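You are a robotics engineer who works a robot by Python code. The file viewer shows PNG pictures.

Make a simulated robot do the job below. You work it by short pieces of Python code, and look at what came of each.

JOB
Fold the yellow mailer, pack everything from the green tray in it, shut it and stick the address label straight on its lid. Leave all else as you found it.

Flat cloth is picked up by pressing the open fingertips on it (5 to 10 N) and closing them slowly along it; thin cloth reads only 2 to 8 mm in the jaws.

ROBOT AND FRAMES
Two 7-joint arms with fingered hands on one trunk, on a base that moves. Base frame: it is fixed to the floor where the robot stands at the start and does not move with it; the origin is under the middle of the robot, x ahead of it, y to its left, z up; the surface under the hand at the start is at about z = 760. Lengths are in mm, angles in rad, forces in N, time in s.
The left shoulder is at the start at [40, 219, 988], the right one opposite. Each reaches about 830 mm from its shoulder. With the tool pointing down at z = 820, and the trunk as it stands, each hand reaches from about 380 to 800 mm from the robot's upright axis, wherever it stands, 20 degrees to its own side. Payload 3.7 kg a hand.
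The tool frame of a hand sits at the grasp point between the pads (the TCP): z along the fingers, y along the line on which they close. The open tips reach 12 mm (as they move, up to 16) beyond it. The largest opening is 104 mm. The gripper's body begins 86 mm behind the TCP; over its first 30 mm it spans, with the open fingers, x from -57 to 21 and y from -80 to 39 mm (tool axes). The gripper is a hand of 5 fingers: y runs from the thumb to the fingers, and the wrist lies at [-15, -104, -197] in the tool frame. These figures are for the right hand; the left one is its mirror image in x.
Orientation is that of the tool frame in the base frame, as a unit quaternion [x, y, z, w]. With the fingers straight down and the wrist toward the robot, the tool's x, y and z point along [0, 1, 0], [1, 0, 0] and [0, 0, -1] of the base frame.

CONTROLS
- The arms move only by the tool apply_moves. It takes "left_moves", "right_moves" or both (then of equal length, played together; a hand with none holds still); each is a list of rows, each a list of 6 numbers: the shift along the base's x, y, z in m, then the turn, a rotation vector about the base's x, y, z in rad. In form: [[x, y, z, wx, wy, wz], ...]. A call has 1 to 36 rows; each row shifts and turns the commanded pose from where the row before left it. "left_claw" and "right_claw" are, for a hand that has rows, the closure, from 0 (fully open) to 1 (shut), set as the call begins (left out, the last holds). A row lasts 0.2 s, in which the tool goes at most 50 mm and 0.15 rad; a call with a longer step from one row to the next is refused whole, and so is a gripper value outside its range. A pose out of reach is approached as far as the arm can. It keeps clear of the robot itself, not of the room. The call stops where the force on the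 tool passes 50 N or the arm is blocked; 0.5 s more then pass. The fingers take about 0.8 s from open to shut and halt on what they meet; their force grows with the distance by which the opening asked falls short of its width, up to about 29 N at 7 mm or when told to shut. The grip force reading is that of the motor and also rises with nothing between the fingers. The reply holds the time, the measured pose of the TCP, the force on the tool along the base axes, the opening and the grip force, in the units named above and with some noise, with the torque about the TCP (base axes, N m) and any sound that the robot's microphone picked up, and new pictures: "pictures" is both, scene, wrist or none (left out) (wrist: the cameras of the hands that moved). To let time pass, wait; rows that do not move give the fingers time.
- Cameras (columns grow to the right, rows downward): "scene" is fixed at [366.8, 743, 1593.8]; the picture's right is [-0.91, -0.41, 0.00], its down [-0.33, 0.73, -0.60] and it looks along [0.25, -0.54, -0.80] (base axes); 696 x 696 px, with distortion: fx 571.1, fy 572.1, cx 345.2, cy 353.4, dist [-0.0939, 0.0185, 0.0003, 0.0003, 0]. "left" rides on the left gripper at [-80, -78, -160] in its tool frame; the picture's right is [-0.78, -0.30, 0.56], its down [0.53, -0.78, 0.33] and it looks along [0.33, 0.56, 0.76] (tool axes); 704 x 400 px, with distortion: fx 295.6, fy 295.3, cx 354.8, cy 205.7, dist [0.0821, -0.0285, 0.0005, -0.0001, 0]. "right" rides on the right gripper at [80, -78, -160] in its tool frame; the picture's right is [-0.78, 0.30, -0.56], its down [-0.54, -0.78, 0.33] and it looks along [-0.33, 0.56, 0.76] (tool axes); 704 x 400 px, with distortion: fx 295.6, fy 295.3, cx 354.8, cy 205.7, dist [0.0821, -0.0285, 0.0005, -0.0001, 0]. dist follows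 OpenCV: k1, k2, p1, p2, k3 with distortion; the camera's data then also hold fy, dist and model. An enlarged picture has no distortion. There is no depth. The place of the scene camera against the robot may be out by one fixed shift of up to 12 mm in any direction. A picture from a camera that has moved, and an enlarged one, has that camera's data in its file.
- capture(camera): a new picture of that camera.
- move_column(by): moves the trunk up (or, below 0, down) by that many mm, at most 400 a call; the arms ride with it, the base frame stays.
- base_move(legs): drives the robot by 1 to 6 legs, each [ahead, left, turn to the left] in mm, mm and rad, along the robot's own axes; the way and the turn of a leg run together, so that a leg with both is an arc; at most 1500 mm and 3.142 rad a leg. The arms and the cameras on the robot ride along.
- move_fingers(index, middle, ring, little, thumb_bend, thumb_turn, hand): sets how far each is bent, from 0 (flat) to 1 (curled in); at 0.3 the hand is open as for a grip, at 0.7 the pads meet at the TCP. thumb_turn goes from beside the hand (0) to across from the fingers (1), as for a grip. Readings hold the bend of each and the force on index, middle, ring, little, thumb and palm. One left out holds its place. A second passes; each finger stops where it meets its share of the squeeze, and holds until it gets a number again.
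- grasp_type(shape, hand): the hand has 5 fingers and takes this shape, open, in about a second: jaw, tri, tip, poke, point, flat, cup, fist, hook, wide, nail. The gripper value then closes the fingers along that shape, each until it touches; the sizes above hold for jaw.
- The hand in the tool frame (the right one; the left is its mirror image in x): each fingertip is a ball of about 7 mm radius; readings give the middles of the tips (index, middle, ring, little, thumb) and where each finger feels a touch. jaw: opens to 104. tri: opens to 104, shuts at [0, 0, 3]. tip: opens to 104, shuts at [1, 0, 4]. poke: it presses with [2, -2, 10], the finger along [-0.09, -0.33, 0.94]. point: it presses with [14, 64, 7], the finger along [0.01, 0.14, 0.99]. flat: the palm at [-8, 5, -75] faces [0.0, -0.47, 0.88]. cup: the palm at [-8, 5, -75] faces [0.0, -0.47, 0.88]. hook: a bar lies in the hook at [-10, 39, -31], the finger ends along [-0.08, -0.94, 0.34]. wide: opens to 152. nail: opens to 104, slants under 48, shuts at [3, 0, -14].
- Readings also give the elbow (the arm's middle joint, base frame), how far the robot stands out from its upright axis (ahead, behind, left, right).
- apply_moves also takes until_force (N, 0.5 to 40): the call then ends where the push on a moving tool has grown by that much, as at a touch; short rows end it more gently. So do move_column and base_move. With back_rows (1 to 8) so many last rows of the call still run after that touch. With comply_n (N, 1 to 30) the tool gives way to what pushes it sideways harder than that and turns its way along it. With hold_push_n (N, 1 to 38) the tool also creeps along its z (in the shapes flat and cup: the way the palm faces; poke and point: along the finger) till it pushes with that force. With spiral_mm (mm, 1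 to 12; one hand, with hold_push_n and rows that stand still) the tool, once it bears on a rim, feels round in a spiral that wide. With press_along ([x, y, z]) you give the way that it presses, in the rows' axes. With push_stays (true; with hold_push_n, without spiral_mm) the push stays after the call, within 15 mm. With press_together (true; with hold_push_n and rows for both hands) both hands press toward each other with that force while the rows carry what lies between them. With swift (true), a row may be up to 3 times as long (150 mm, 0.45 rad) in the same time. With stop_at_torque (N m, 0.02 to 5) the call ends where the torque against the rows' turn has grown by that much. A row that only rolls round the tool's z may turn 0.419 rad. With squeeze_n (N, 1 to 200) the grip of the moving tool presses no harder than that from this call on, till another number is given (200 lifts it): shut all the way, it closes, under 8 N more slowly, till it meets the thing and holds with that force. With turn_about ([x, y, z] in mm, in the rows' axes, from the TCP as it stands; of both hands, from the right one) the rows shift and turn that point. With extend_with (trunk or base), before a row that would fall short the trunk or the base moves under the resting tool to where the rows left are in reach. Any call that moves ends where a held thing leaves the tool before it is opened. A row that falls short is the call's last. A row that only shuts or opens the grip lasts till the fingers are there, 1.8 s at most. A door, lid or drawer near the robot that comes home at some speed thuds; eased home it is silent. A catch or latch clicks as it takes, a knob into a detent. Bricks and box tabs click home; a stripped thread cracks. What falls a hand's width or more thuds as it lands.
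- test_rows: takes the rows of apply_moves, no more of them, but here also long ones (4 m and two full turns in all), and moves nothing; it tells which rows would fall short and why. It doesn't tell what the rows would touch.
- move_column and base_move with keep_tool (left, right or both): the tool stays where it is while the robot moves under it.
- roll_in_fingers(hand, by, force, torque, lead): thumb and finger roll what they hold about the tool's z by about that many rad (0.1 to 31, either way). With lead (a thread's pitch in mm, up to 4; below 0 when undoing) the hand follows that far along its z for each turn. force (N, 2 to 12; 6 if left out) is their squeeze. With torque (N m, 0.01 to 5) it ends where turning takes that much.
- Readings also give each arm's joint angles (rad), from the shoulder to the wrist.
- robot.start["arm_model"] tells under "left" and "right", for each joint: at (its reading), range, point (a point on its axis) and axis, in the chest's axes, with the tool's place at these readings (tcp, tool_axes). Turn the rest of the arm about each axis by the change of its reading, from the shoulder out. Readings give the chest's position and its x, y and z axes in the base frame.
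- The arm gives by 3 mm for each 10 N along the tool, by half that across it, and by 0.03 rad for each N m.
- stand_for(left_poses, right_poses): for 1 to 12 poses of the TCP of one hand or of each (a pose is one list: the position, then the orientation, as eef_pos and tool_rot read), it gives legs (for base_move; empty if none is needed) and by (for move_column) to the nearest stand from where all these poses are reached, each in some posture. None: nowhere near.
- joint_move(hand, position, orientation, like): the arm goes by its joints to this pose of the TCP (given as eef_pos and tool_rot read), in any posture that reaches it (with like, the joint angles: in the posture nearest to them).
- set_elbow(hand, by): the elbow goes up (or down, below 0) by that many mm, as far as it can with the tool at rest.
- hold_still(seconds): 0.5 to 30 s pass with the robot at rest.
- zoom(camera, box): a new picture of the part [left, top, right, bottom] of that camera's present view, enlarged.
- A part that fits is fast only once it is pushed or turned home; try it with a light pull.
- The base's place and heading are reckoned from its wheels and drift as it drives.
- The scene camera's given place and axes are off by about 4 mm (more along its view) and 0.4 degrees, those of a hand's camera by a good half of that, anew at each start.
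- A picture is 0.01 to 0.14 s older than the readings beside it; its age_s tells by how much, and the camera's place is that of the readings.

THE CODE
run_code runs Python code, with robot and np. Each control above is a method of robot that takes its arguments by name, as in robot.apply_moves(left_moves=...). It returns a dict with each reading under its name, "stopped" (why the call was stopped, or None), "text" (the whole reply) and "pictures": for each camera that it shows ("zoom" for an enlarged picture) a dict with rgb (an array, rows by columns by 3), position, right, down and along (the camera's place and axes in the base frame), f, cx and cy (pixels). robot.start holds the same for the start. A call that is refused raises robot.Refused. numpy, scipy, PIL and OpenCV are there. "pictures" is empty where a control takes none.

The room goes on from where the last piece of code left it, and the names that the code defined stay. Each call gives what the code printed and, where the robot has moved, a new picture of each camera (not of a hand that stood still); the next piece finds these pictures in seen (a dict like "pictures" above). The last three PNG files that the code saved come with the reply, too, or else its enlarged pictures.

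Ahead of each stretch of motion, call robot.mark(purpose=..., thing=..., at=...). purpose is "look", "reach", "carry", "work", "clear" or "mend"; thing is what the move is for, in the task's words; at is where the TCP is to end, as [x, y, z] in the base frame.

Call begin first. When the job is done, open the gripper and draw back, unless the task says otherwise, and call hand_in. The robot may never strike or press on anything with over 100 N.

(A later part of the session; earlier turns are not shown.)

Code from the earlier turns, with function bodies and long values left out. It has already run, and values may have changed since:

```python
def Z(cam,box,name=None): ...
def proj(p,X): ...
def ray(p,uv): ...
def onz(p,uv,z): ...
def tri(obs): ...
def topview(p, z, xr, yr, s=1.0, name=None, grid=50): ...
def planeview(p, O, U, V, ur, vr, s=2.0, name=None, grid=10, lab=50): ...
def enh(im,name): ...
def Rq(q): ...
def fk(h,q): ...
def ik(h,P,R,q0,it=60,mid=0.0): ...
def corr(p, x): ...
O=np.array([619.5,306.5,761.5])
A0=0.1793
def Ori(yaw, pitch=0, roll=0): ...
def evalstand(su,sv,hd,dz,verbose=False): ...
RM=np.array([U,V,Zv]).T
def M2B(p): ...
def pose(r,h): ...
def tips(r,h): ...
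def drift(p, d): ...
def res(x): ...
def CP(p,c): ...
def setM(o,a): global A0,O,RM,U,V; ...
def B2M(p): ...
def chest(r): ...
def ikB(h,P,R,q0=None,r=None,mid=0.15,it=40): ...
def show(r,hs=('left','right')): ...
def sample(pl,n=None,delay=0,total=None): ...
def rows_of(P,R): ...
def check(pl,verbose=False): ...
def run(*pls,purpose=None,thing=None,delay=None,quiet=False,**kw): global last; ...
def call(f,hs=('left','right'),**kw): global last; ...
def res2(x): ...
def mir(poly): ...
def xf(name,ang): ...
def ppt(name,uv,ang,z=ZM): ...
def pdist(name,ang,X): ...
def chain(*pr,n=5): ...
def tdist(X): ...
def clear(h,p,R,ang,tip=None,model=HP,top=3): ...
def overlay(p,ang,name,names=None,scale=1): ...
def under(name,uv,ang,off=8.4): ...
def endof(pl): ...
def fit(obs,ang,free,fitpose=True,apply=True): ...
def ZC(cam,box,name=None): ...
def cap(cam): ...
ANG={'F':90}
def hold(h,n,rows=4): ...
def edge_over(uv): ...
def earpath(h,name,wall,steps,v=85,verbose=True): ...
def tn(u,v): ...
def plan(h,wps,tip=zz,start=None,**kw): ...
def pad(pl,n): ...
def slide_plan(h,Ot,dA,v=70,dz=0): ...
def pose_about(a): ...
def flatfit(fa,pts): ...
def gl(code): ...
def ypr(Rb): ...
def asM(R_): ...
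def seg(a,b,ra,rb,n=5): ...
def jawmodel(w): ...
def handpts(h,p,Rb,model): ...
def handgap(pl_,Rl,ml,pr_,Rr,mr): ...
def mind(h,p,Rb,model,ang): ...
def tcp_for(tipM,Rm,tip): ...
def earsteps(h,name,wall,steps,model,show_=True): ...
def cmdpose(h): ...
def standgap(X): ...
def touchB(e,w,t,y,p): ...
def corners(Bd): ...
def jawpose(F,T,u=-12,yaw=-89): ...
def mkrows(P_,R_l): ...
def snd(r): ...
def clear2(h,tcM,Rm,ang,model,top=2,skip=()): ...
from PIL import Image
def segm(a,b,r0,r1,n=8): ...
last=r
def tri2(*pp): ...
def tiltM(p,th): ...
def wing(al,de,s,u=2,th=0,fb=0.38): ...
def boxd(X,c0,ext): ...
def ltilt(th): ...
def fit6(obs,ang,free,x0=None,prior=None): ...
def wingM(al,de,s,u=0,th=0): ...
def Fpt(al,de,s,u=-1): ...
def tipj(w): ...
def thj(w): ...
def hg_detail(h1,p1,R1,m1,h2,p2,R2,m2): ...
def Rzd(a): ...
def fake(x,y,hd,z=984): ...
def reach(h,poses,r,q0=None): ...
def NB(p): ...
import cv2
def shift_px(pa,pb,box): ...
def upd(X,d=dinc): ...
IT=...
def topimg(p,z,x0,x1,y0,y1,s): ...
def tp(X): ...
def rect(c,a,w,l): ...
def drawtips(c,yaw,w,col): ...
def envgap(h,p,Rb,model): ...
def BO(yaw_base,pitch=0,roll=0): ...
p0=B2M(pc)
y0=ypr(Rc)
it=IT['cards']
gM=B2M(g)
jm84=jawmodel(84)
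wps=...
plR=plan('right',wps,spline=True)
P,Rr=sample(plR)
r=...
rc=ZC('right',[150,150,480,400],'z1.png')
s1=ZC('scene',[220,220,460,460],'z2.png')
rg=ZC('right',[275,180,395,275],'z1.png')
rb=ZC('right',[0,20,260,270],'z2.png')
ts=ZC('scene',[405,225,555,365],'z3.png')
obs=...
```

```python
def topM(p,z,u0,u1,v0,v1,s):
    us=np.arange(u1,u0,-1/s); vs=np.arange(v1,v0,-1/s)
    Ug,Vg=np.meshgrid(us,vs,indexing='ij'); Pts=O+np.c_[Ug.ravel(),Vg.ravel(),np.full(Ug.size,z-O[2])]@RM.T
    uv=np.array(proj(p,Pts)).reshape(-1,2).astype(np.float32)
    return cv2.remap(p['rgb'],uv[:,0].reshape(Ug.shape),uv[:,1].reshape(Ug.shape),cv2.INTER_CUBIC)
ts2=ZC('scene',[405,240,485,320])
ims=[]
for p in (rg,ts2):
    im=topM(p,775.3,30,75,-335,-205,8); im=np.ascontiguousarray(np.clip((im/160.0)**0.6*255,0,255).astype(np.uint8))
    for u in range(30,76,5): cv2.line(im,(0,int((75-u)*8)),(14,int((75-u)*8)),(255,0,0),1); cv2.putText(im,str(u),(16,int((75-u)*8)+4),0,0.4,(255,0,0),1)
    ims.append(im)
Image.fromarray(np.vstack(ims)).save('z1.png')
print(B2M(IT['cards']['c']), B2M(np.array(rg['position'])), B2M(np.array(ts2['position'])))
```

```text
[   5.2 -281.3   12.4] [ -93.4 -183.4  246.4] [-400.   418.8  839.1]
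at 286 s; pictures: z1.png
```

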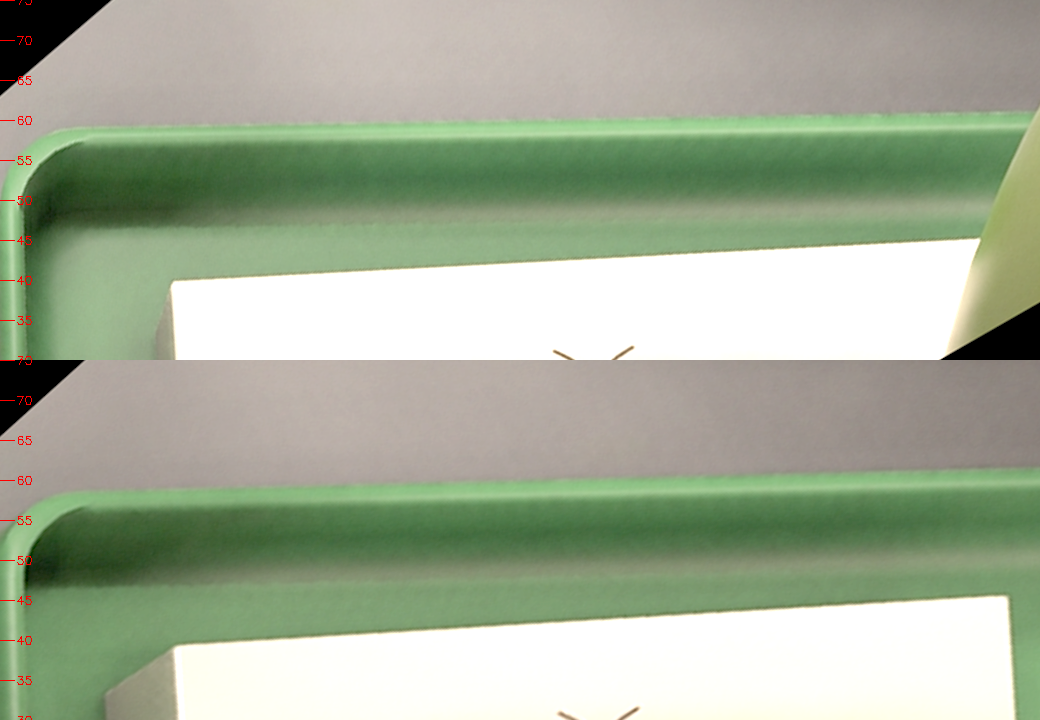

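```python
yawc=3.1
gC=np.array([2.2,-268.0,12.9])
wps=[(gC+np.array([-2,1,45]),Ori(yawc),70),(gC+np.array([0,0,17]),Ori(yawc),60)]
plR=plan('right',wps,spline=True); check(plR)
r=run(plR,purpose='reach',thing='pack of cards in the green tray',right_claw=0.23)
pR,RR=pose(r,'right'); print([B2M(pR+RR@np.array(t)) for t in r['right_fingertips']], ypr(RR))
rg=ZC('right',[270,170,400,290],'z1.png')
ts2=ZC('scene',[405,225,515,335],'z2.png')
```

```text
right rows 5 margin 0.47 err 0.0 elbow z 1018
every row is in reach
right fingertips at the last pose, as now bent (base frame): [[554.0, -60.0, 789.0], [549.0, -77.0, 788.0], [481.0, -72.0, 846.0], [475.0, -83.0, 852.0], [440.0, -32.0, 790.0]]
t 290.7 stopped None
right tcpM [   3.1 -267.6   28.6] F(M) [-0.3 -0.1 -0.3] w 78.3 ff [0.0, 0.0, 0.0, 0.0, 0.1, 0.0] q [1.854, 0.803, -1.923, 2.032, 1.023, -1.168, 1.414] idxM [  49.8 -257.6   25.1]
>> right joints allow a turn about the tool's z of: [2.094, -3.665]
[array([  49.8, -257.6,   25.1]), array([  50.8, -274.3,   24.3]), array([  -2.5, -293.7,   83.9]), array([  -3.8, -303.7,   90.1]), array([ -45. , -270.1,   25.1])] [2.9 0.5 0.5]
at 291 s; pictures: scene, right, z1.png, z2.png
```

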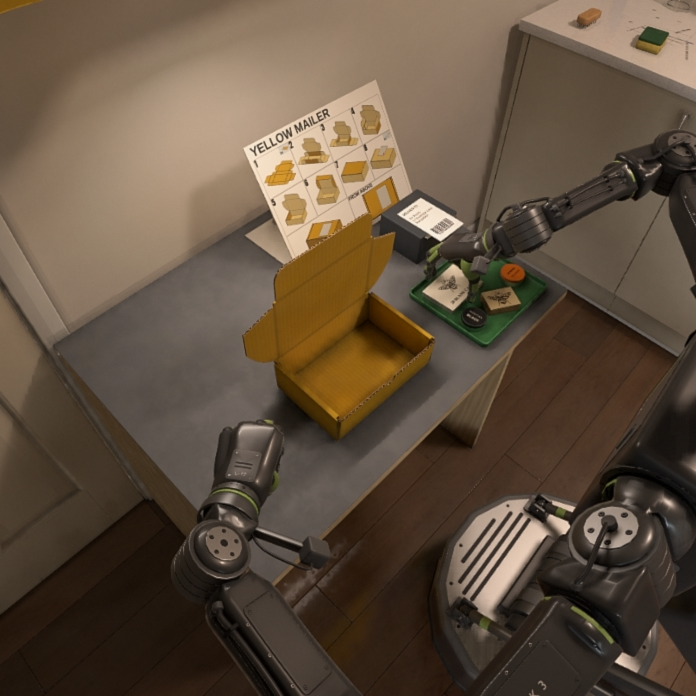

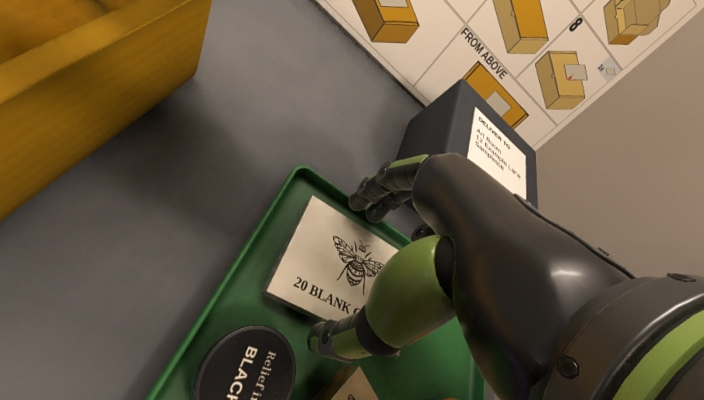

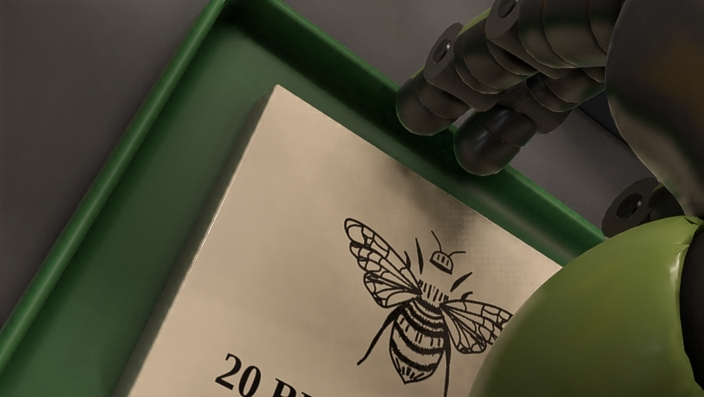

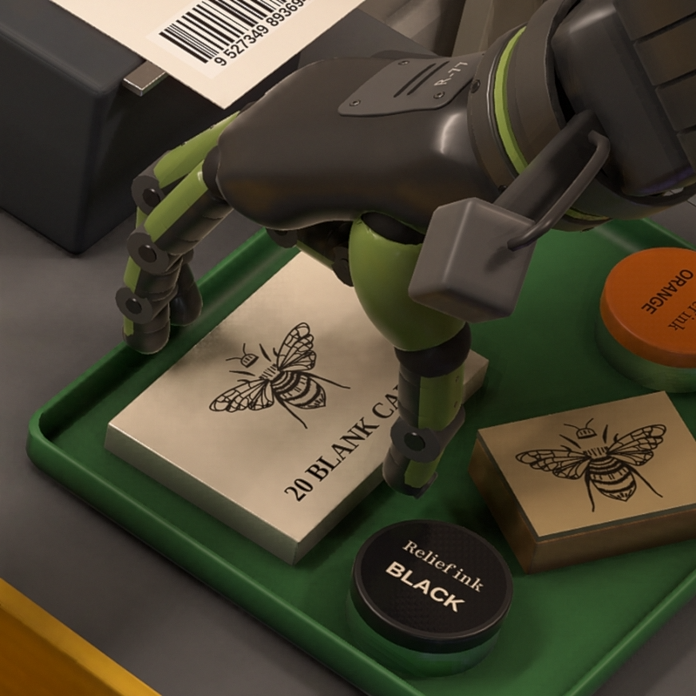

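```python
T=[pR+RR@np.array(t) for t in r['right_fingertips']]
print(proj(rg,T[0]),proj(rg,T[1]))
print('tips seen',B2M(onz(rg,np.array((424,107.)),T[0][2])[0]),B2M(onz(rg,np.array((484,146.)),T[1][2])[0]))
print('edge',[B2M(onz(rg,np.array(px,float),775.3)[0]) for px in [(278,85),(400,163),(558,263)]])
print('scene tip',proj(ts2,T[0]),proj(ts2,T[4]))
```

```text
[[426.  102.9]] [[481.1 142.1]]
tips seen [  48.6 -257.6   25.1] [  50.4 -275.3   24.3]
edge [array([  39. , -228.8,   12.7]), array([  40.9, -262.5,   12.7]), array([  43.8, -311.4,   12.7])]
scene tip [[150.7 329.2]] [[411.5 468.2]]
at 291 s; pictures: none, as the robot has not moved
```

```python
d=RM@np.array([-1.0,0,-15.6])/1000
robot.mark(purpose='reach',thing='pack of cards in the green tray',at=np.round(pose(last,'right')[0]+d*1000,1).tolist())
r=call('apply_moves',hs=('right',),right_moves=[list(d*f)+[0,0,0] for f in (0.35,0.3,0.2,0.15)],until_force=6)
if not r['stopped']:
    r=call('apply_moves',hs=('right',),right_moves=[[0,0,0,0,0,0]]*3,right_claw=1,squeeze_n=12)
pR,RR=pose(r,'right'); print([B2M(pR+RR@np.array(t)) for t in r['right_touch'] if t is not None], r['right_gripper_force'])
rg=ZC('right',[250,170,420,380],'z1.png')
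```

```text
t 292.0 stopped None
right tcpM [   2.  -267.1   13.8] F(M) [-1.6  0.3  3.6] w 77.5 ff [0.0, 3.3, 0.0, 0.0, 0.0, 0.1] q [1.819, 0.803, -1.93, 2.035, 0.976, -1.154, 1.442] idxM [  48.7 -257.    10.6]
>> right joints allow a turn about the tool's z of: [2.094, -3.665]
t 293.8 stopped None
right tcpM [   2.7 -268.    13.2] F(M) [ 0.4 -0.2  0.1] w 68.5 ff [6.6, 5.7, 0.1, 0.0, 11.8, 0.0] q [1.819, 0.803, -1.93, 2.032, 0.981, -1.15, 1.436] idxM [  43.6 -256.7    9.6]
>> right joints allow a turn about the tool's z of: [2.094, -3.665]
[array([  39.4, -256.7,    9.4]), array([  40.4, -274.4,    9.5]), array([ -34.7, -270. ,   10.1])] 11.5
at 294 s; pictures: scene, right, z1.png
```

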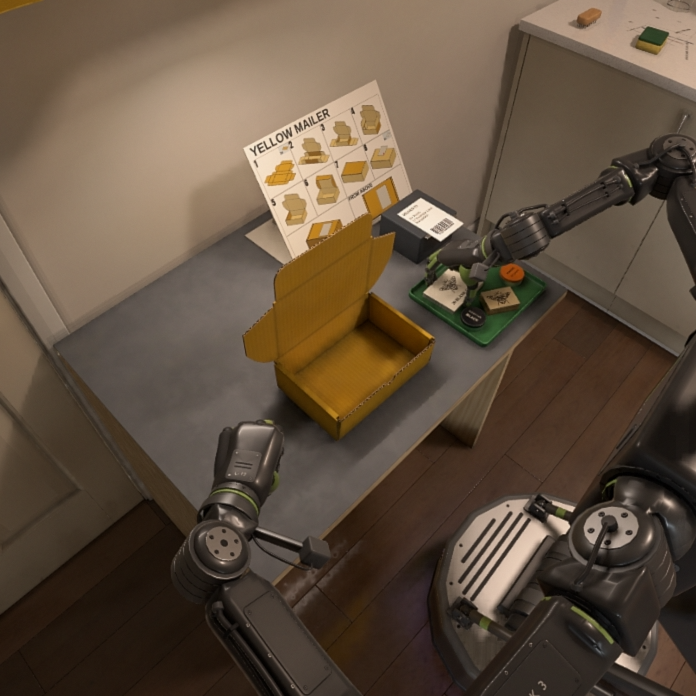

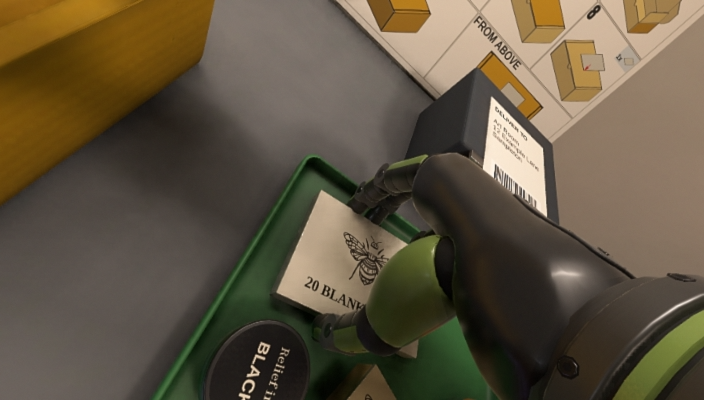

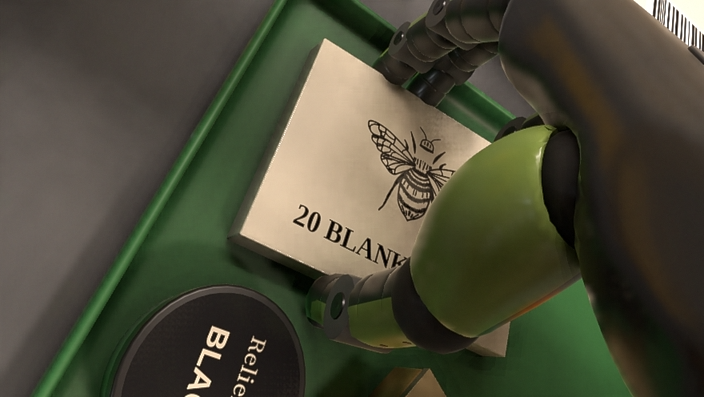

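```python
def trimodel(w):
    m=jawmodel(w); out={k:m[k] for k in ('index','middle','thumb','rest')}
    out['curl']=np.vstack([segm((26,35,-78),(26,19,-36),9,8.5,5),segm((26,19,-36),(25,-7,-53),8.5,7.5,5),segm((43,25,-88),(41,14,-45),9,8.5,5),segm((41,14,-45),(38,-8,-57),8.5,7.5,5)])
    return out
def carry_check(pl,w,obj=None,h='right',every=1):
    P,Rr=sample(pl); m=trimodel(w)
    if obj is not None: m['obj']=obj
    for p_,R_ in list(zip(P,Rr))[::every]:
        Rb=R_.as_matrix(); print(B2M(p_), mind(h,p_,Rb,m,ANG), envgap(h,p_,Rb,m))
pc,Rc=cmdpose('right'); p0=B2M(pc); y0=ypr(Rc)
obj=np.array([[x,y,7,6] for x in (-35,-10,13,36,59) for y in (-31,0,31)],float)   # left-hand convention
wps=[(p0+np.array([-1.5,0,22]),Ori(*y0),70),((-6,-250,78),Ori(2.5),170),((-9,-185,108),Ori(2),220),((-9,-70,108),Ori(1),260),((-6,20,88),Ori(0),200),((-5,45,45),Ori(0),130),((-5,47,22),Ori(0),70),((-5,47,13.0),Ori(0),25)]
plR=plan('right',wps,spline=True); check(plR); carry_check(plR,74,obj)
```

```text
right rows 16 margin 0.21 err 0.0 elbow z 1006
every row is in reach
right fingertips at the last pose, as now bent (base frame): [[644.0, 239.0, 772.0], [639.0, 223.0, 772.0], [587.0, 225.0, 839.0], [583.0, 214.0, 845.0], [564.0, 261.0, 773.0]]
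[   1.6 -267.1   13. ] obj/z0 2 rest/dR 97 obj/eFR 107 table 1 tray -7 items -7 disp 35 label 32 stand 178
[   0.8 -267.4   25.5] obj/z0 14 rest/dR 94 obj/eFR 107 table 14 tray -1 items -6 disp 35 label 29 stand 185
[  -0.5 -266.5   40.1] obj/z0 29 rest/dR 92 obj/eFR 106 table 28 tray 12 items 5 disp 37 label 29 stand 193
[  -4.2 -257.8   66.6] obj/z0 56 index/dR 82 obj/eBR 97 table 55 tray 39 items 32 disp 50 label 37 stand 209
[  -7.9 -232.7   92.3] index/dR 56 obj/oR 76 obj/bR 76 table 81 tray 65 items 58 disp 71 label 46 stand 224
[  -8.9 -192.1  106.7] index/dR 22 obj/oR 45 obj/bR 45 table 96 tray 80 items 73 disp 85 label 75 stand 232
[  -9.3 -146.8  111.2] middle/dR 14 obj/iR 29 obj/bR 29 table 100 tray 84 items 78 disp 112 label 114 stand 234
[  -9.4 -100.5  109.7] middle/dR 15 index/lid 16 obj/bR 28 table 99 tray 92 items 91 disp 147 label 156 stand 233
[ -8.7 -57.9 107.5] middle/lid 15 obj/bR 26 obj/oR 26 table 97 tray 115 items 118 disp 184 label 196 stand 231
[ -7.5 -18.6 104.2] middle/lid 14 obj/bR 35 obj/iR 35 table 93 tray 143 items 148 disp 219 label 233 stand 229
[-6.2 15.2 91.6] middle/lid 13 thumb/F 28 middle/B 36 table 81 tray 166 items 174 disp 249 label 265 stand 221
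[-5.4 33.3 73. ] index/lid 13 thumb/F 21 middle/B 28 table 62 tray 176 items 185 disp 265 label 282 stand 211
[-5.  43.6 50.6] index/lid 14 thumb/F 17 middle/B 19 table 40 tray 181 items 191 disp 275 label 293 stand 200
[-5.  46.4 35.9] index/lid 14 middle/B 15 thumb/F 15 table 25 tray 182 items 193 disp 278 label 297 stand 193
[-5.  47.  23.1] obj/base 10 obj/z0 13 thumb/F 14 table 12 tray 182 items 193 disp 278 label 300 stand 187
[-5.  47.  17.9] obj/base 5 obj/z0 8 thumb/F 13 table 7 tray 182 items 193 disp 278 label 301 stand 184
[-5. 47. 13.] obj/base 0 obj/z0 3 thumb/F 13 table 2 tray 182 items 193 disp 278 label 302 stand 182
at 294 s; pictures: scene
```

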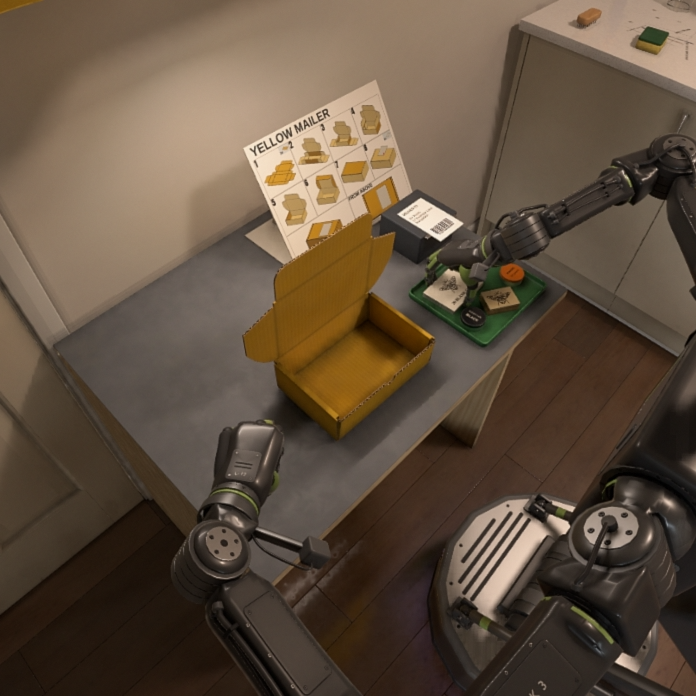

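```python
wps=[(p0+np.array([-1.5,0,22]),Ori(*y0),70),((-8,-250,78),Ori(2.5),170),((-15,-185,108),Ori(2),220),((-15,-70,108),Ori(1),260),((-8,20,88),Ori(0),200),((-5,45,45),Ori(0),130),((-5,47,22),Ori(0),70),((-5,47,13.3),Ori(0),25)]
plR=plan('right',wps,spline=True)
r=run(plR,purpose='carry',thing='pack of cards')
pR,RR=pose(r,'right'); print(snd(r),[B2M(pR+RR@np.array(t)) for t in r['right_touch'] if t is not None])
s1=ZC('scene',[250,290,450,450],'z1.png')
```

```text
t 297.5 stopped None
right tcpM [-6.4 47.  12.8] F(M) [-0.2 -0.6 -0.7] w 68.7 ff [6.3, 5.2, 0.0, 0.1, 11.5, 0.1] q [1.559, -0.178, -1.609, 1.258, 0.922, -1.497, 1.543] idxM [34.9 55.1  8.7]
>> right joints allow a turn about the tool's z of: [0.524, -2.094]
[] [array([31.7, 55.2,  9.1]), array([30.1, 38.2,  8.4]), array([-43.1,  47.2,  10.4])]
at 297 s; pictures: scene, right, z1.png
```

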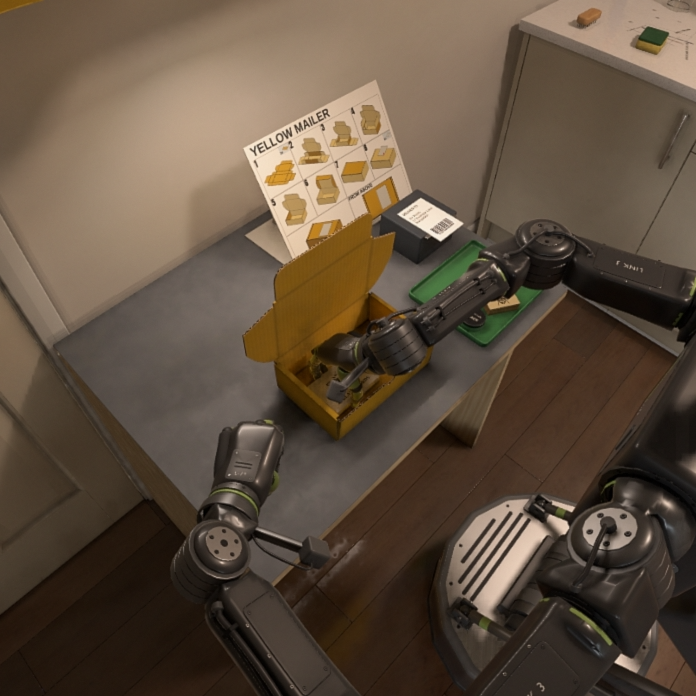

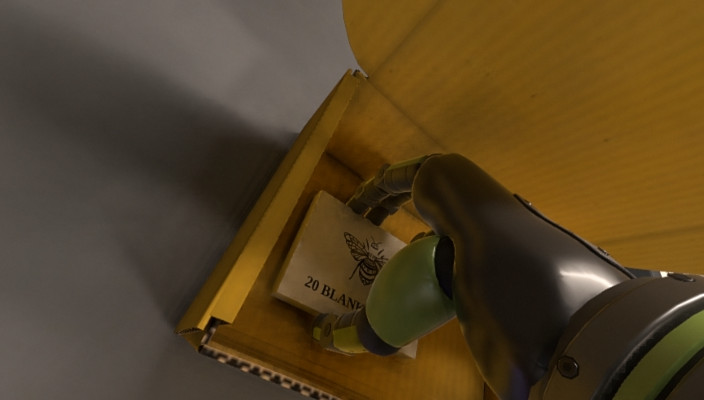

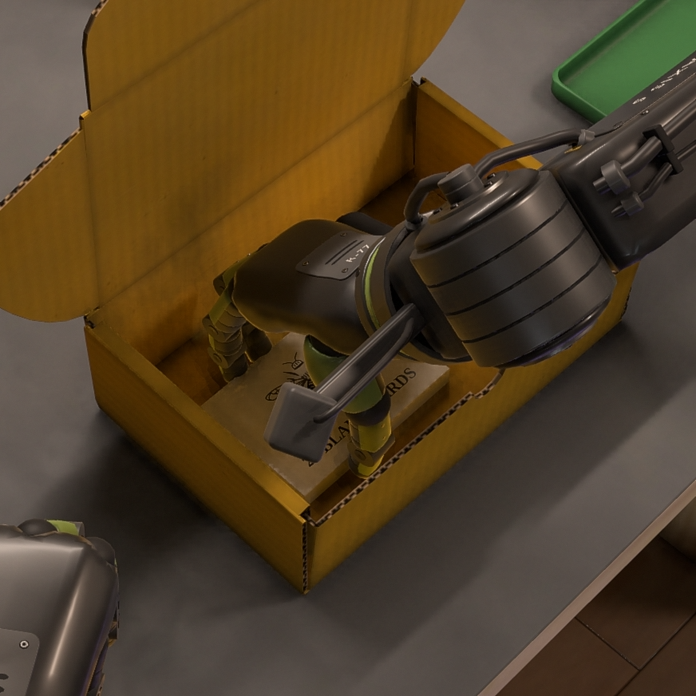

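```python
pc,Rc=cmdpose('right'); p0=B2M(pc); y0=ypr(Rc)
tb=B2M(IT['black']['c']); print(tb)
gB=np.array([tb[0],tb[1]+0.5,13.5]); yawb=5
wps=[(p0+np.array([0,0,3]),Ori(*y0),8),(p0+np.array([0,-2,40]),Ori(0),150),((-10,20,88),Ori(0),200),((-25,-70,104),Ori(1),260),((-52,-170,100),Ori(3),260),(gB+np.array([2,10,62]),Ori(yawb),190),(gB+np.array([0,0,35]),Ori(yawb),110)]
plR=plan('right',wps,spline=True); check(plR); carry_check(plR,82,every=2)
r=run(plR,purpose='reach',thing='black ink tin in the green tray',right_claw=0.21)
rg=ZC('right',[200,170,480,400],'z1.png')
s1=ZC('scene',[250,290,450,450],'z2.png')
```

```text
[ -75.1 -243.3   19.7]
right rows 14 margin 0.22 err 0.0 elbow z 986
every row is in reach
right fingertips at the last pose, as now bent (base frame): [[474.0, -3.0, 807.0], [470.0, -19.0, 807.0], [422.0, -21.0, 876.0], [416.0, -32.0, 881.0], [392.0, 13.0, 808.0]]
[-5.2 46.8 13.8] middle/base 3 middle/z0 5 thumb/F 10 table 5 tray 203 items 212 disp 291 label 308 stand 179
[-5.2 46.8 16.8] middle/base 6 middle/z0 8 thumb/F 10 table 8 tray 204 items 213 disp 291 label 308 stand 180
[-5.1 45.6 50.6] index/lid 11 thumb/F 14 middle/B 16 table 42 tray 213 items 221 disp 295 label 311 stand 197
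[-14.   -4.3  99.4] middle/lid 18 thumb/F 26 middle/B 43 table 91 tray 195 items 199 disp 263 label 275 stand 228
[-29.2 -90.1 103.6] middle/iR 25 middle/bR 25 thumb/F 26 table 95 tray 125 items 130 disp 199 label 204 stand 244
[ -52.4 -171.3   99.9] index/bR 47 index/oR 47 index/eFR 53 table 91 tray 78 items 75 disp 144 label 145 stand 263
[ -72.3 -229.9   79.3] middle/z0 71 index/dR 94 index/eFR 96 table 70 tray 54 items 47 disp 122 label 109 stand 271
[ -75.1 -242.8   48.5] middle/z0 40 index/eFR 106 index/bR 107 table 40 tray 24 items 17 disp 113 label 97 stand 258
t 300.7 stopped None
right tcpM [ -75.2 -241.3   49.2] F(M) [0.4 0.4 0. ] w 82.1 ff [0.0, 0.1, 0.1, 0.0, 0.0, 0.1] q [1.571, 0.81, -1.489, 2.286, 0.981, -1.562, 1.45] idxM [ -27.9 -228.9   45. ]
>> right joints allow a turn about the tool's z of: [2.094, -4.189]
at 301 s; pictures: scene, right, z1.png, z2.png
```

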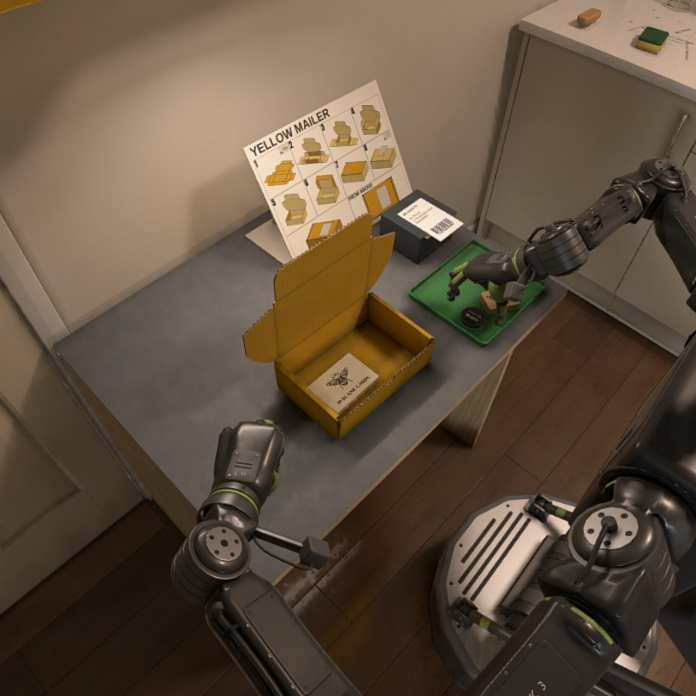

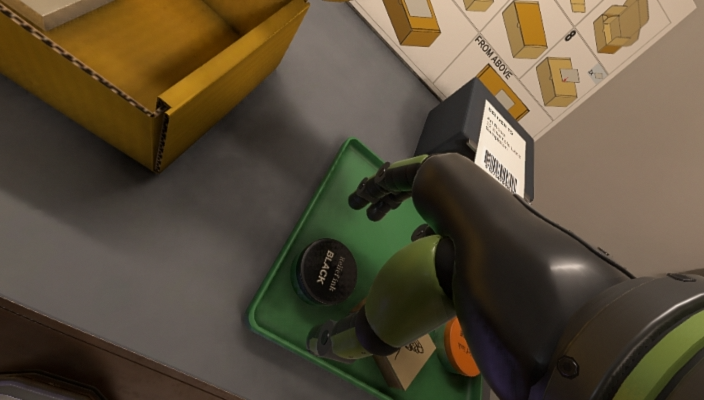

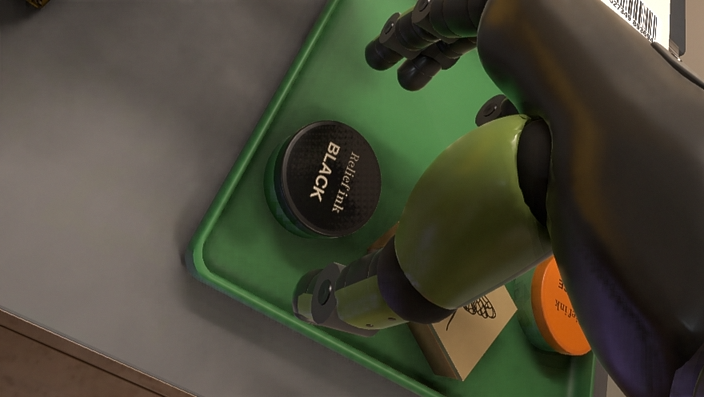

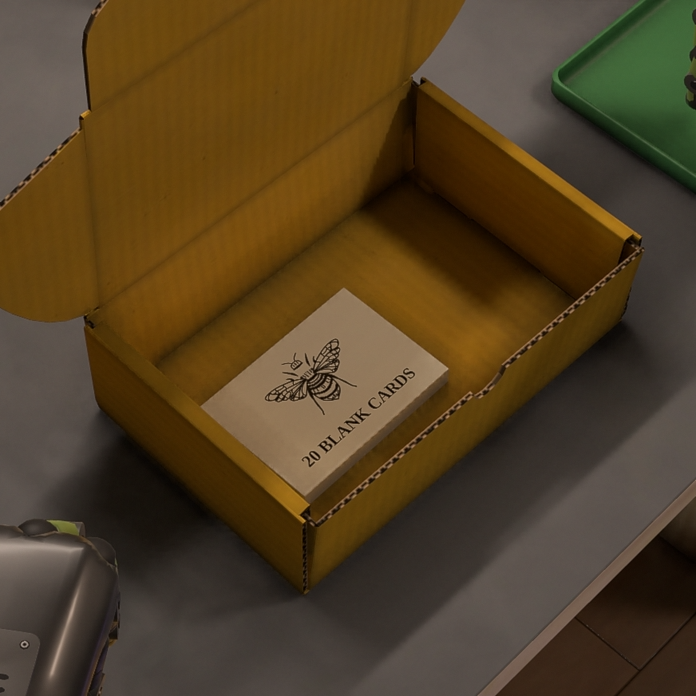

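```python
tb2=B2M(onz(rg,np.array((332,178.)),782.3)[0]); print('tin',tb2)
cs=[B2M(onz(s1,np.array(px,float),775)[0]) for px in [(344,288),(448,369),(202,406)]]; print('cards corners',cs)
gB=np.array([tb2[0]+1,tb2[1],13.5])
plR=plan('right',[(gB+np.array([0,0,12]),Ori(yawb),60),(gB,Ori(yawb),35)],spline=True); check(plR)
r=run(plR,purpose='reach',thing='black ink tin in the green tray',right_claw=0.39)
if not r['stopped'] and np.linalg.norm(r['right_ft_force'])<3:
    r=call('apply_moves',hs=('right',),right_moves=[[0,0,0,0,0,0]]*2,right_claw=1,squeeze_n=12)
pR,RR=pose(r,'right'); print([B2M(pR+RR@np.array(t)) for t in r['right_touch'] if t is not None], r['right_gripper_force'])
rg=ZC('right',[250,170,450,380],'z1.png')
```

```text
tin [ -75.  -244.1   19.7]
cards corners [array([ 33. , -18.1,  12.4]), array([-40. , -20. ,  12.4]), array([30.2, 84.2, 12.4])]
right rows 4 margin 0.23 err 0.0 elbow z 979
every row is in reach
right fingertips at the last pose, as now bent (base frame): [[482.0, -5.0, 772.0], [476.0, -23.0, 772.0], [419.0, -23.0, 831.0], [415.0, -33.0, 838.0], [386.0, 13.0, 773.0]]
t 302.0 stopped None
right tcpM [ -74.4 -246.2   13.3] F(M) [ 1.1 -0.   0.2] w 60.7 ff [0.0, 0.0, 0.0, 0.0, 0.0, 0.1] q [1.491, 0.82, -1.538, 2.288, 0.869, -1.515, 1.461] idxM [ -35.4 -235.     9.3]
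>> right joints allow a turn about the tool's z of: [1.571, -4.189]
t 303.3 stopped None
right tcpM [ -74.4 -246.1   13.3] F(M) [-1.1  0.9  0.4] w 41.8 ff [2.9, 3.5, 0.1, 0.0, 7.1, 0.1] q [1.491, 0.82, -1.538, 2.288, 0.871, -1.515, 1.461] idxM [ -49.1 -234.5    9.6]
>> right joints allow a turn about the tool's z of: [1.571, -4.189]
[array([ -53.1, -236.2,   10.2]), array([ -52. , -250.2,   10.5]), array([ -99.9, -248.1,   10.3])] 12.0
at 303 s; pictures: scene, right, z1.png
```

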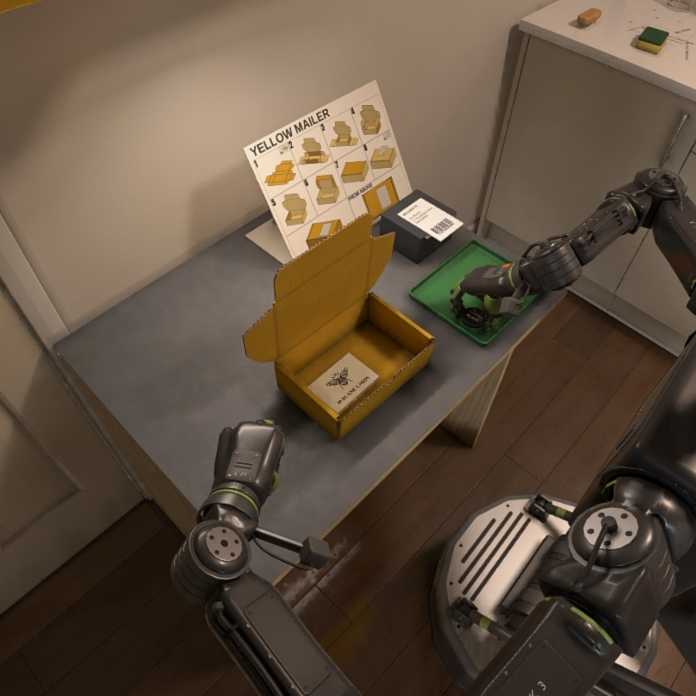

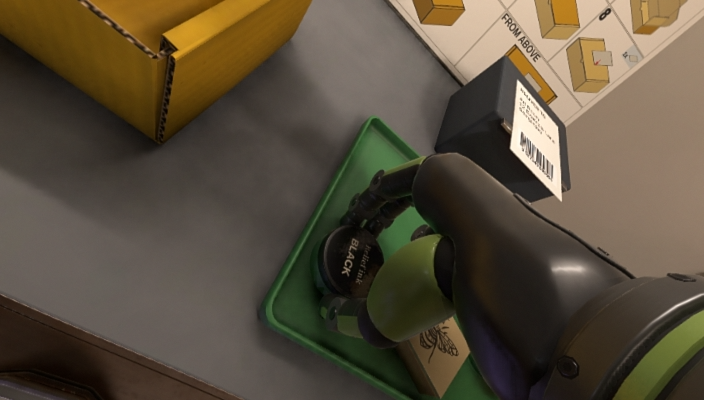

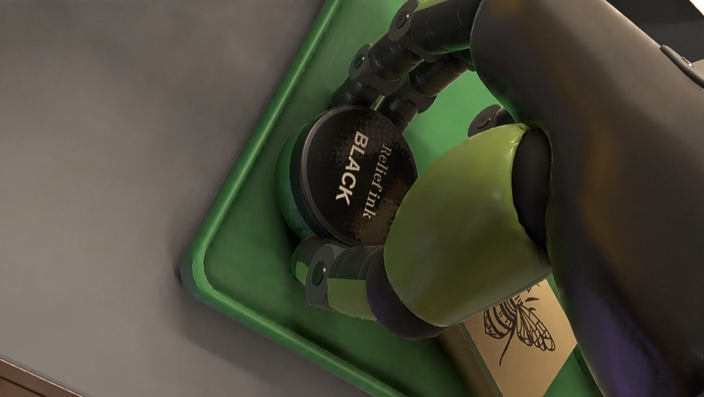

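```python
pc,Rc=cmdpose('right'); p0=B2M(pc); y0=ypr(Rc)
objT=np.array([[0,0,3,14]]+[[18*np.cos(a),18*np.sin(a),6,7] for a in np.linspace(0,2*np.pi,8,endpoint=False)],float)
wps=[(p0+np.array([0,0,22]),Ori(*y0),70),((-66,-228,76),Ori(4),170),((-46,-160,104),Ori(3),230),((-24,-60,106),Ori(1),260),((-8,32,88),Ori(0),210),((-3,56,52),Ori(0),130),((-3,57.5,34),Ori(0),65),((-3,57.5,25.3),Ori(0),24)]
plR=plan('right',wps,spline=True); check(plR); carry_check(plR,46,objT,every=2)
r=run(plR,purpose='carry',thing='black ink tin')
print(snd(r))
s1=ZC('scene',[250,290,450,450],'z1.png')
```

```text
right rows 15 margin 0.18 err 0.0 elbow z 971
every row is in reach
right fingertips at the last pose, as now bent (base frame): [[637.0, 253.0, 784.0], [630.0, 236.0, 784.0], [593.0, 234.0, 845.0], [588.0, 224.0, 851.0], [581.0, 265.0, 785.0]]
[ -74.2 -243.8   13.2] obj/z0 -1 obj/oR 102 obj/base 103 table -1 tray -14 items -14 disp 122 label 106 stand 256
[ -73.7 -243.1   41. ] obj/z0 27 obj/oR 102 obj/eFR 104 table 26 tray 10 items 3 disp 122 label 104 stand 269
[ -58.6 -206.4   92.2] obj/bR 67 obj/oR 67 obj/eFR 69 table 77 tray 61 items 55 disp 134 label 127 stand 280
[ -36.  -118.4  106.5] obj/oR 21 obj/bR 21 obj/iR 22 table 92 tray 102 items 104 disp 185 label 185 stand 267
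[-18.9 -30.6 105.6] middle/lid 34 thumb/F 38 curl/tuck 50 table 91 tray 169 items 175 disp 244 label 254 stand 251
[-7.1 36.4 84.4] index/lid 23 thumb/F 36 middle/B 45 table 69 tray 219 items 226 disp 295 label 309 stand 230
[-2.9 56.8 47.6] index/lid 20 middle/B 24 obj/iL 25 table 33 tray 222 items 230 disp 305 label 321 stand 209
[-3.  57.5 30.1] obj/base 13 obj/z0 16 middle/B 21 table 15 tray 217 items 226 disp 303 label 320 stand 200
t 306.6 stopped None
right tcpM [-2.  56.2 24.8] F(M) [-0.1 -0.4  0.1] w 39.0 ff [5.9, 7.1, 0.0, 0.1, 12.0, 0.1] q [1.581, -0.211, -1.606, 1.199, 0.949, -1.487, 1.52] idxM [24.5 65.7 20.2]
>> right joints allow a turn about the tool's z of: [0.349, -1.92]
[]
at 307 s; pictures: scene, right, z1.png
```

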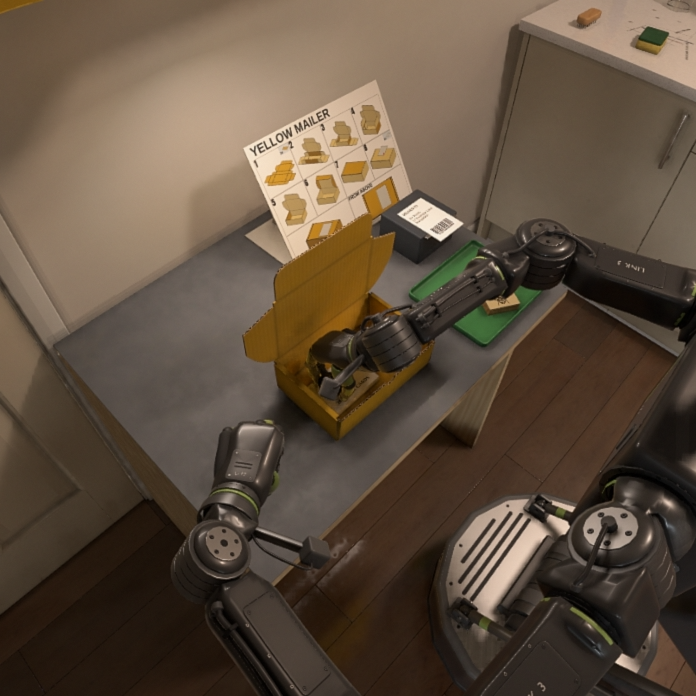

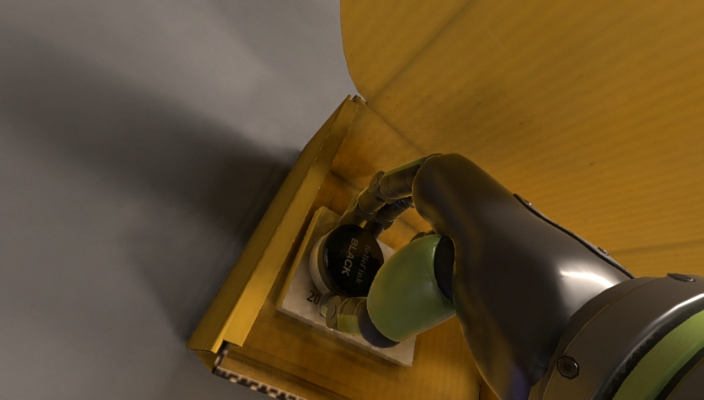

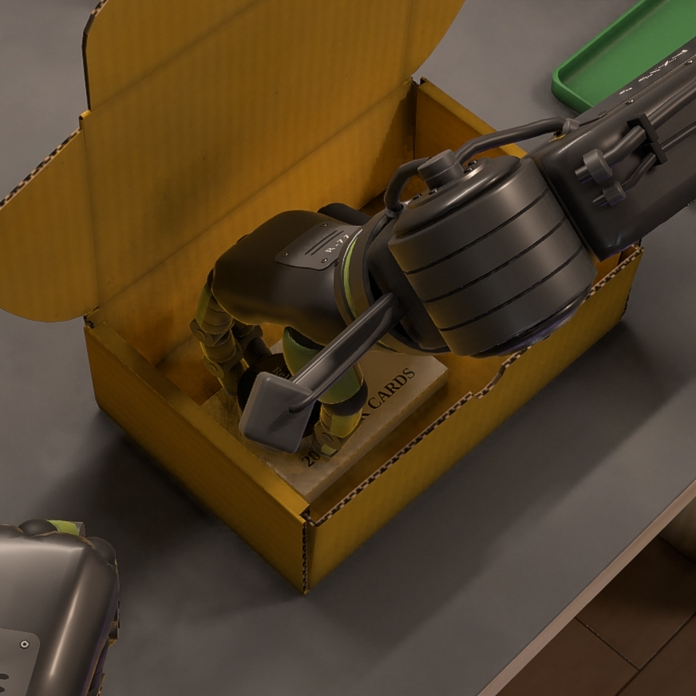

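```python
pc,Rc=cmdpose('right'); p0=B2M(pc); y0=ypr(Rc)
to=B2M(IT['orange']['c']); print(to)
gO=np.array([to[0]+1,to[1]-0.3,13.5]); yawo=5
wps=[(p0+np.array([0,0,3]),Ori(*y0),8),(p0+np.array([0,-2,36]),Ori(0),150),((-10,25,92),Ori(0),200),((-22,-70,104),Ori(1),260),((-40,-230,96),Ori(3),260),(gO+np.array([1,45,62]),Ori(yawo),240),(gO+np.array([0,3,34]),Ori(yawo),140),(gO+np.array([0,0,12]),Ori(yawo),65),(gO,Ori(yawo),32)]
plR=plan('right',wps,spline=True); check(plR); carry_check(plR,63,every=2)
r=run(plR,purpose='reach',thing='orange ink tin in the green tray',right_claw=0.39)
rg=ZC('right',[250,170,450,380],'z1.png')
pR,RR=pose(r,'right'); print([B2M(pR+RR@np.array(t)) for t in r['right_fingertips']])
```

```text
[ -57.5 -394.5   19.7]
right rows 19 margin 0.19 err 0.0 elbow z 987
every row is in reach
right fingertips at the last pose, as now bent (base frame): [[422.0, -146.0, 772.0], [417.0, -163.0, 772.0], [383.0, -170.0, 841.0], [378.0, -181.0, 847.0], [367.0, -139.0, 773.0]]
[-3.2 57.3 25.6] middle/base 15 middle/B 16 middle/z0 17 table 17 tray 216 items 225 disp 302 label 319 stand 191
[-3.2 57.3 30.2] middle/B 16 middle/lid 16 middle/base 19 table 21 tray 217 items 226 disp 303 label 320 stand 193
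[-5.5 45.6 77.1] index/lid 16 thumb/F 27 middle/B 34 table 68 tray 224 items 231 disp 301 label 316 stand 218
[-18.4 -32.9 104.9] middle/lid 28 thumb/F 33 curl/tuck 50 table 96 tray 172 items 179 disp 242 label 251 stand 243
[ -27.3 -125.   101.6] index/oR 23 index/bR 23 index/iR 23 table 93 tray 100 items 102 disp 170 label 174 stand 250
[ -38.1 -216.7   96.9] index/dR 63 middle/z0 88 index/bR 89 table 88 tray 72 items 65 disp 110 label 104 stand 258
[ -51.6 -307.6   86.6] middle/z0 78 index/dR 142 index/eFR 174 table 78 tray 62 items 55 disp 102 label 73 stand 265
[ -56.2 -371.    67.2] middle/z0 59 index/dR 203 rest/oR 232 table 58 tray 42 items 35 disp 100 label 70 stand 260
[ -56.5 -394.    38.8] middle/z0 30 rest/dR 229 rest/oR 232 table 30 tray 14 items 7 disp 97 label 67 stand 247
[ -56.5 -394.8   19.7] middle/z0 11 rest/oR 223 rest/bR 225 table 11 tray -4 items -7 disp 97 label 69 stand 238
t 310.7 stopped None
right tcpM [ -56.3 -395.6   14.6] F(M) [-0.2 -0.2  0.3] w 64.1 ff [0.0, 0.0, 0.0, 0.1, 0.0, 0.1] q [1.487, 1.328, -1.534, 2.255, 0.983, -1.175, 1.035] idxM [ -18.4 -383.4   10.8]
>> right joints allow a turn about the tool's z of: [1.92, -3.84]
[array([ -18.4, -383.4,   10.8]), array([ -17.1, -402.1,   11.5]), array([ -62.1, -421. ,   70.3]), array([ -61.6, -432.5,   77.3]), array([ -96.4, -398.5,   11.7])]
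at 311 s; pictures: scene, right, z1.png
```

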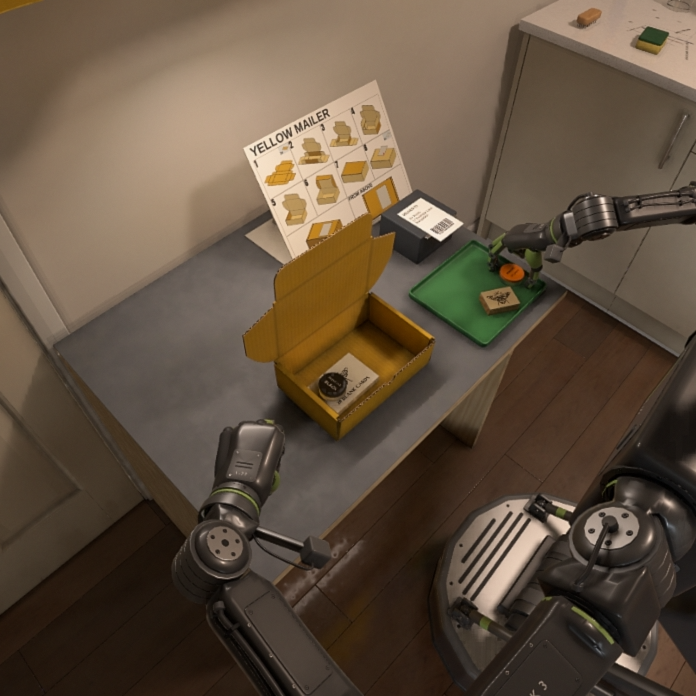

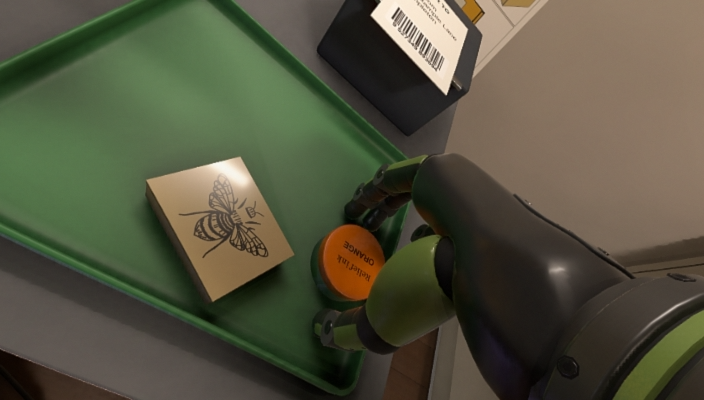

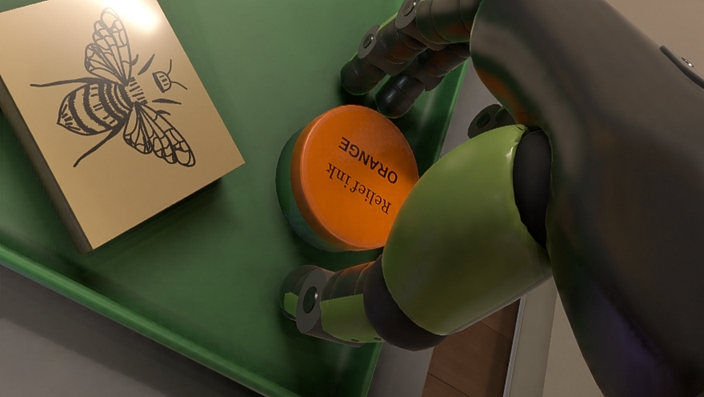

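```python
lab_r2=ZC('right',[310,0,520,140],'z2.png')
st_r=ZC('right',[120,140,340,320])
lab_s2=ZC('scene',[375,180,475,280],'z3.png')
r=call('apply_moves',hs=('right',),right_moves=[[0,0,0,0,0,-0.0]]*2,right_claw=1,squeeze_n=12)
pR,RR=pose(r,'right'); tch=[B2M(pR+RR@np.array(t)) for t in r['right_touch'] if t is not None]; print(tch, r['right_gripper_force'])
if len(tch)==3:
    pc,Rc=cmdpose('right'); p0=B2M(pc); y0=ypr(Rc); zt=B2M(pR)[2]-0.4+12.2
    wps=[(p0+np.array([0,0,22]),Ori(*y0),70),((-54,-372,70),Ori(4),180),((-44,-260,98),Ori(3),260),((-28,-110,106),Ori(1),260),((-9,-20,90),Ori(0),210),((-3,3,54),Ori(0),130),((-3,4.5,zt+9),Ori(0),65),((-3,4.5,zt),Ori(0),24)]
    plR=plan('right',wps,spline=True); check(plR); carry_check(plR,46,objT,every=3)
    r=run(plR,purpose='carry',thing='orange ink tin')
    print(snd(r))
    s1=ZC('right',[220,150,480,380],'z1.png')
```

```text
t 312.4 stopped None
right tcpM [ -56.2 -395.4   14.7] F(M) [-0.1 -0.5 -0.5] w 39.9 ff [5.3, 6.3, 0.0, 0.1, 11.5, 0.0] q [1.489, 1.328, -1.534, 2.255, 0.983, -1.175, 1.035] idxM [ -31.9 -384.7   11.5]
>> right joints allow a turn about the tool's z of: [1.92, -3.84]
[array([ -36.5, -386.4,   12.6]), array([ -34.1, -401. ,   11.5]), array([ -81.1, -397. ,   12.8])] 12.6
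right rows 17 margin 0.27 err 0.0 elbow z 980
every row is in reach
right fingertips at the last pose, as now bent (base frame): [[616.0, 205.0, 785.0], [611.0, 189.0, 785.0], [574.0, 185.0, 848.0], [569.0, 175.0, 855.0], [562.0, 216.0, 786.0]]
[ -56.6 -395.1   13.4] obj/z0 -1 rest/oR 221 rest/bR 222 table -1 tray -14 items -14 disp 102 label 76 stand 242
[ -54.7 -378.6   64. ] obj/z0 50 index/dR 213 rest/oR 234 table 49 tray 33 items 26 disp 104 label 73 stand 265
[ -43.6 -254.7   98.2] obj/z0 84 index/dR 97 obj/eFR 116 table 83 tray 67 items 60 disp 107 label 89 stand 271
[ -29.2 -117.1  105.6] obj/bR 20 obj/oR 20 obj/iR 21 table 91 tray 102 items 104 disp 182 label 183 stand 261
[ -7.3 -13.7  84.3] index/lid 23 thumb/F 36 middle/B 45 table 69 tray 175 items 183 disp 249 label 261 stand 231
[-3.   4.5 36.1] obj/base 19 index/lid 21 middle/B 21 table 21 tray 169 items 177 disp 253 label 269 stand 204
t 316.2 stopped None
right tcpM [-3.4  4.3 26.1] F(M) [ 1.1 -0.3 -1.2] w 39.2 ff [5.3, 6.4, 0.0, 0.0, 11.4, 0.0] q [1.585, -0.033, -1.599, 1.431, 0.937, -1.524, 1.56] idxM [21.7 13.2 22.9]
>> right joints allow a turn about the tool's z of: [0.873, -2.269]
[]
at 316 s; pictures: scene, right, z2.png, z3.png, z1.png
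```

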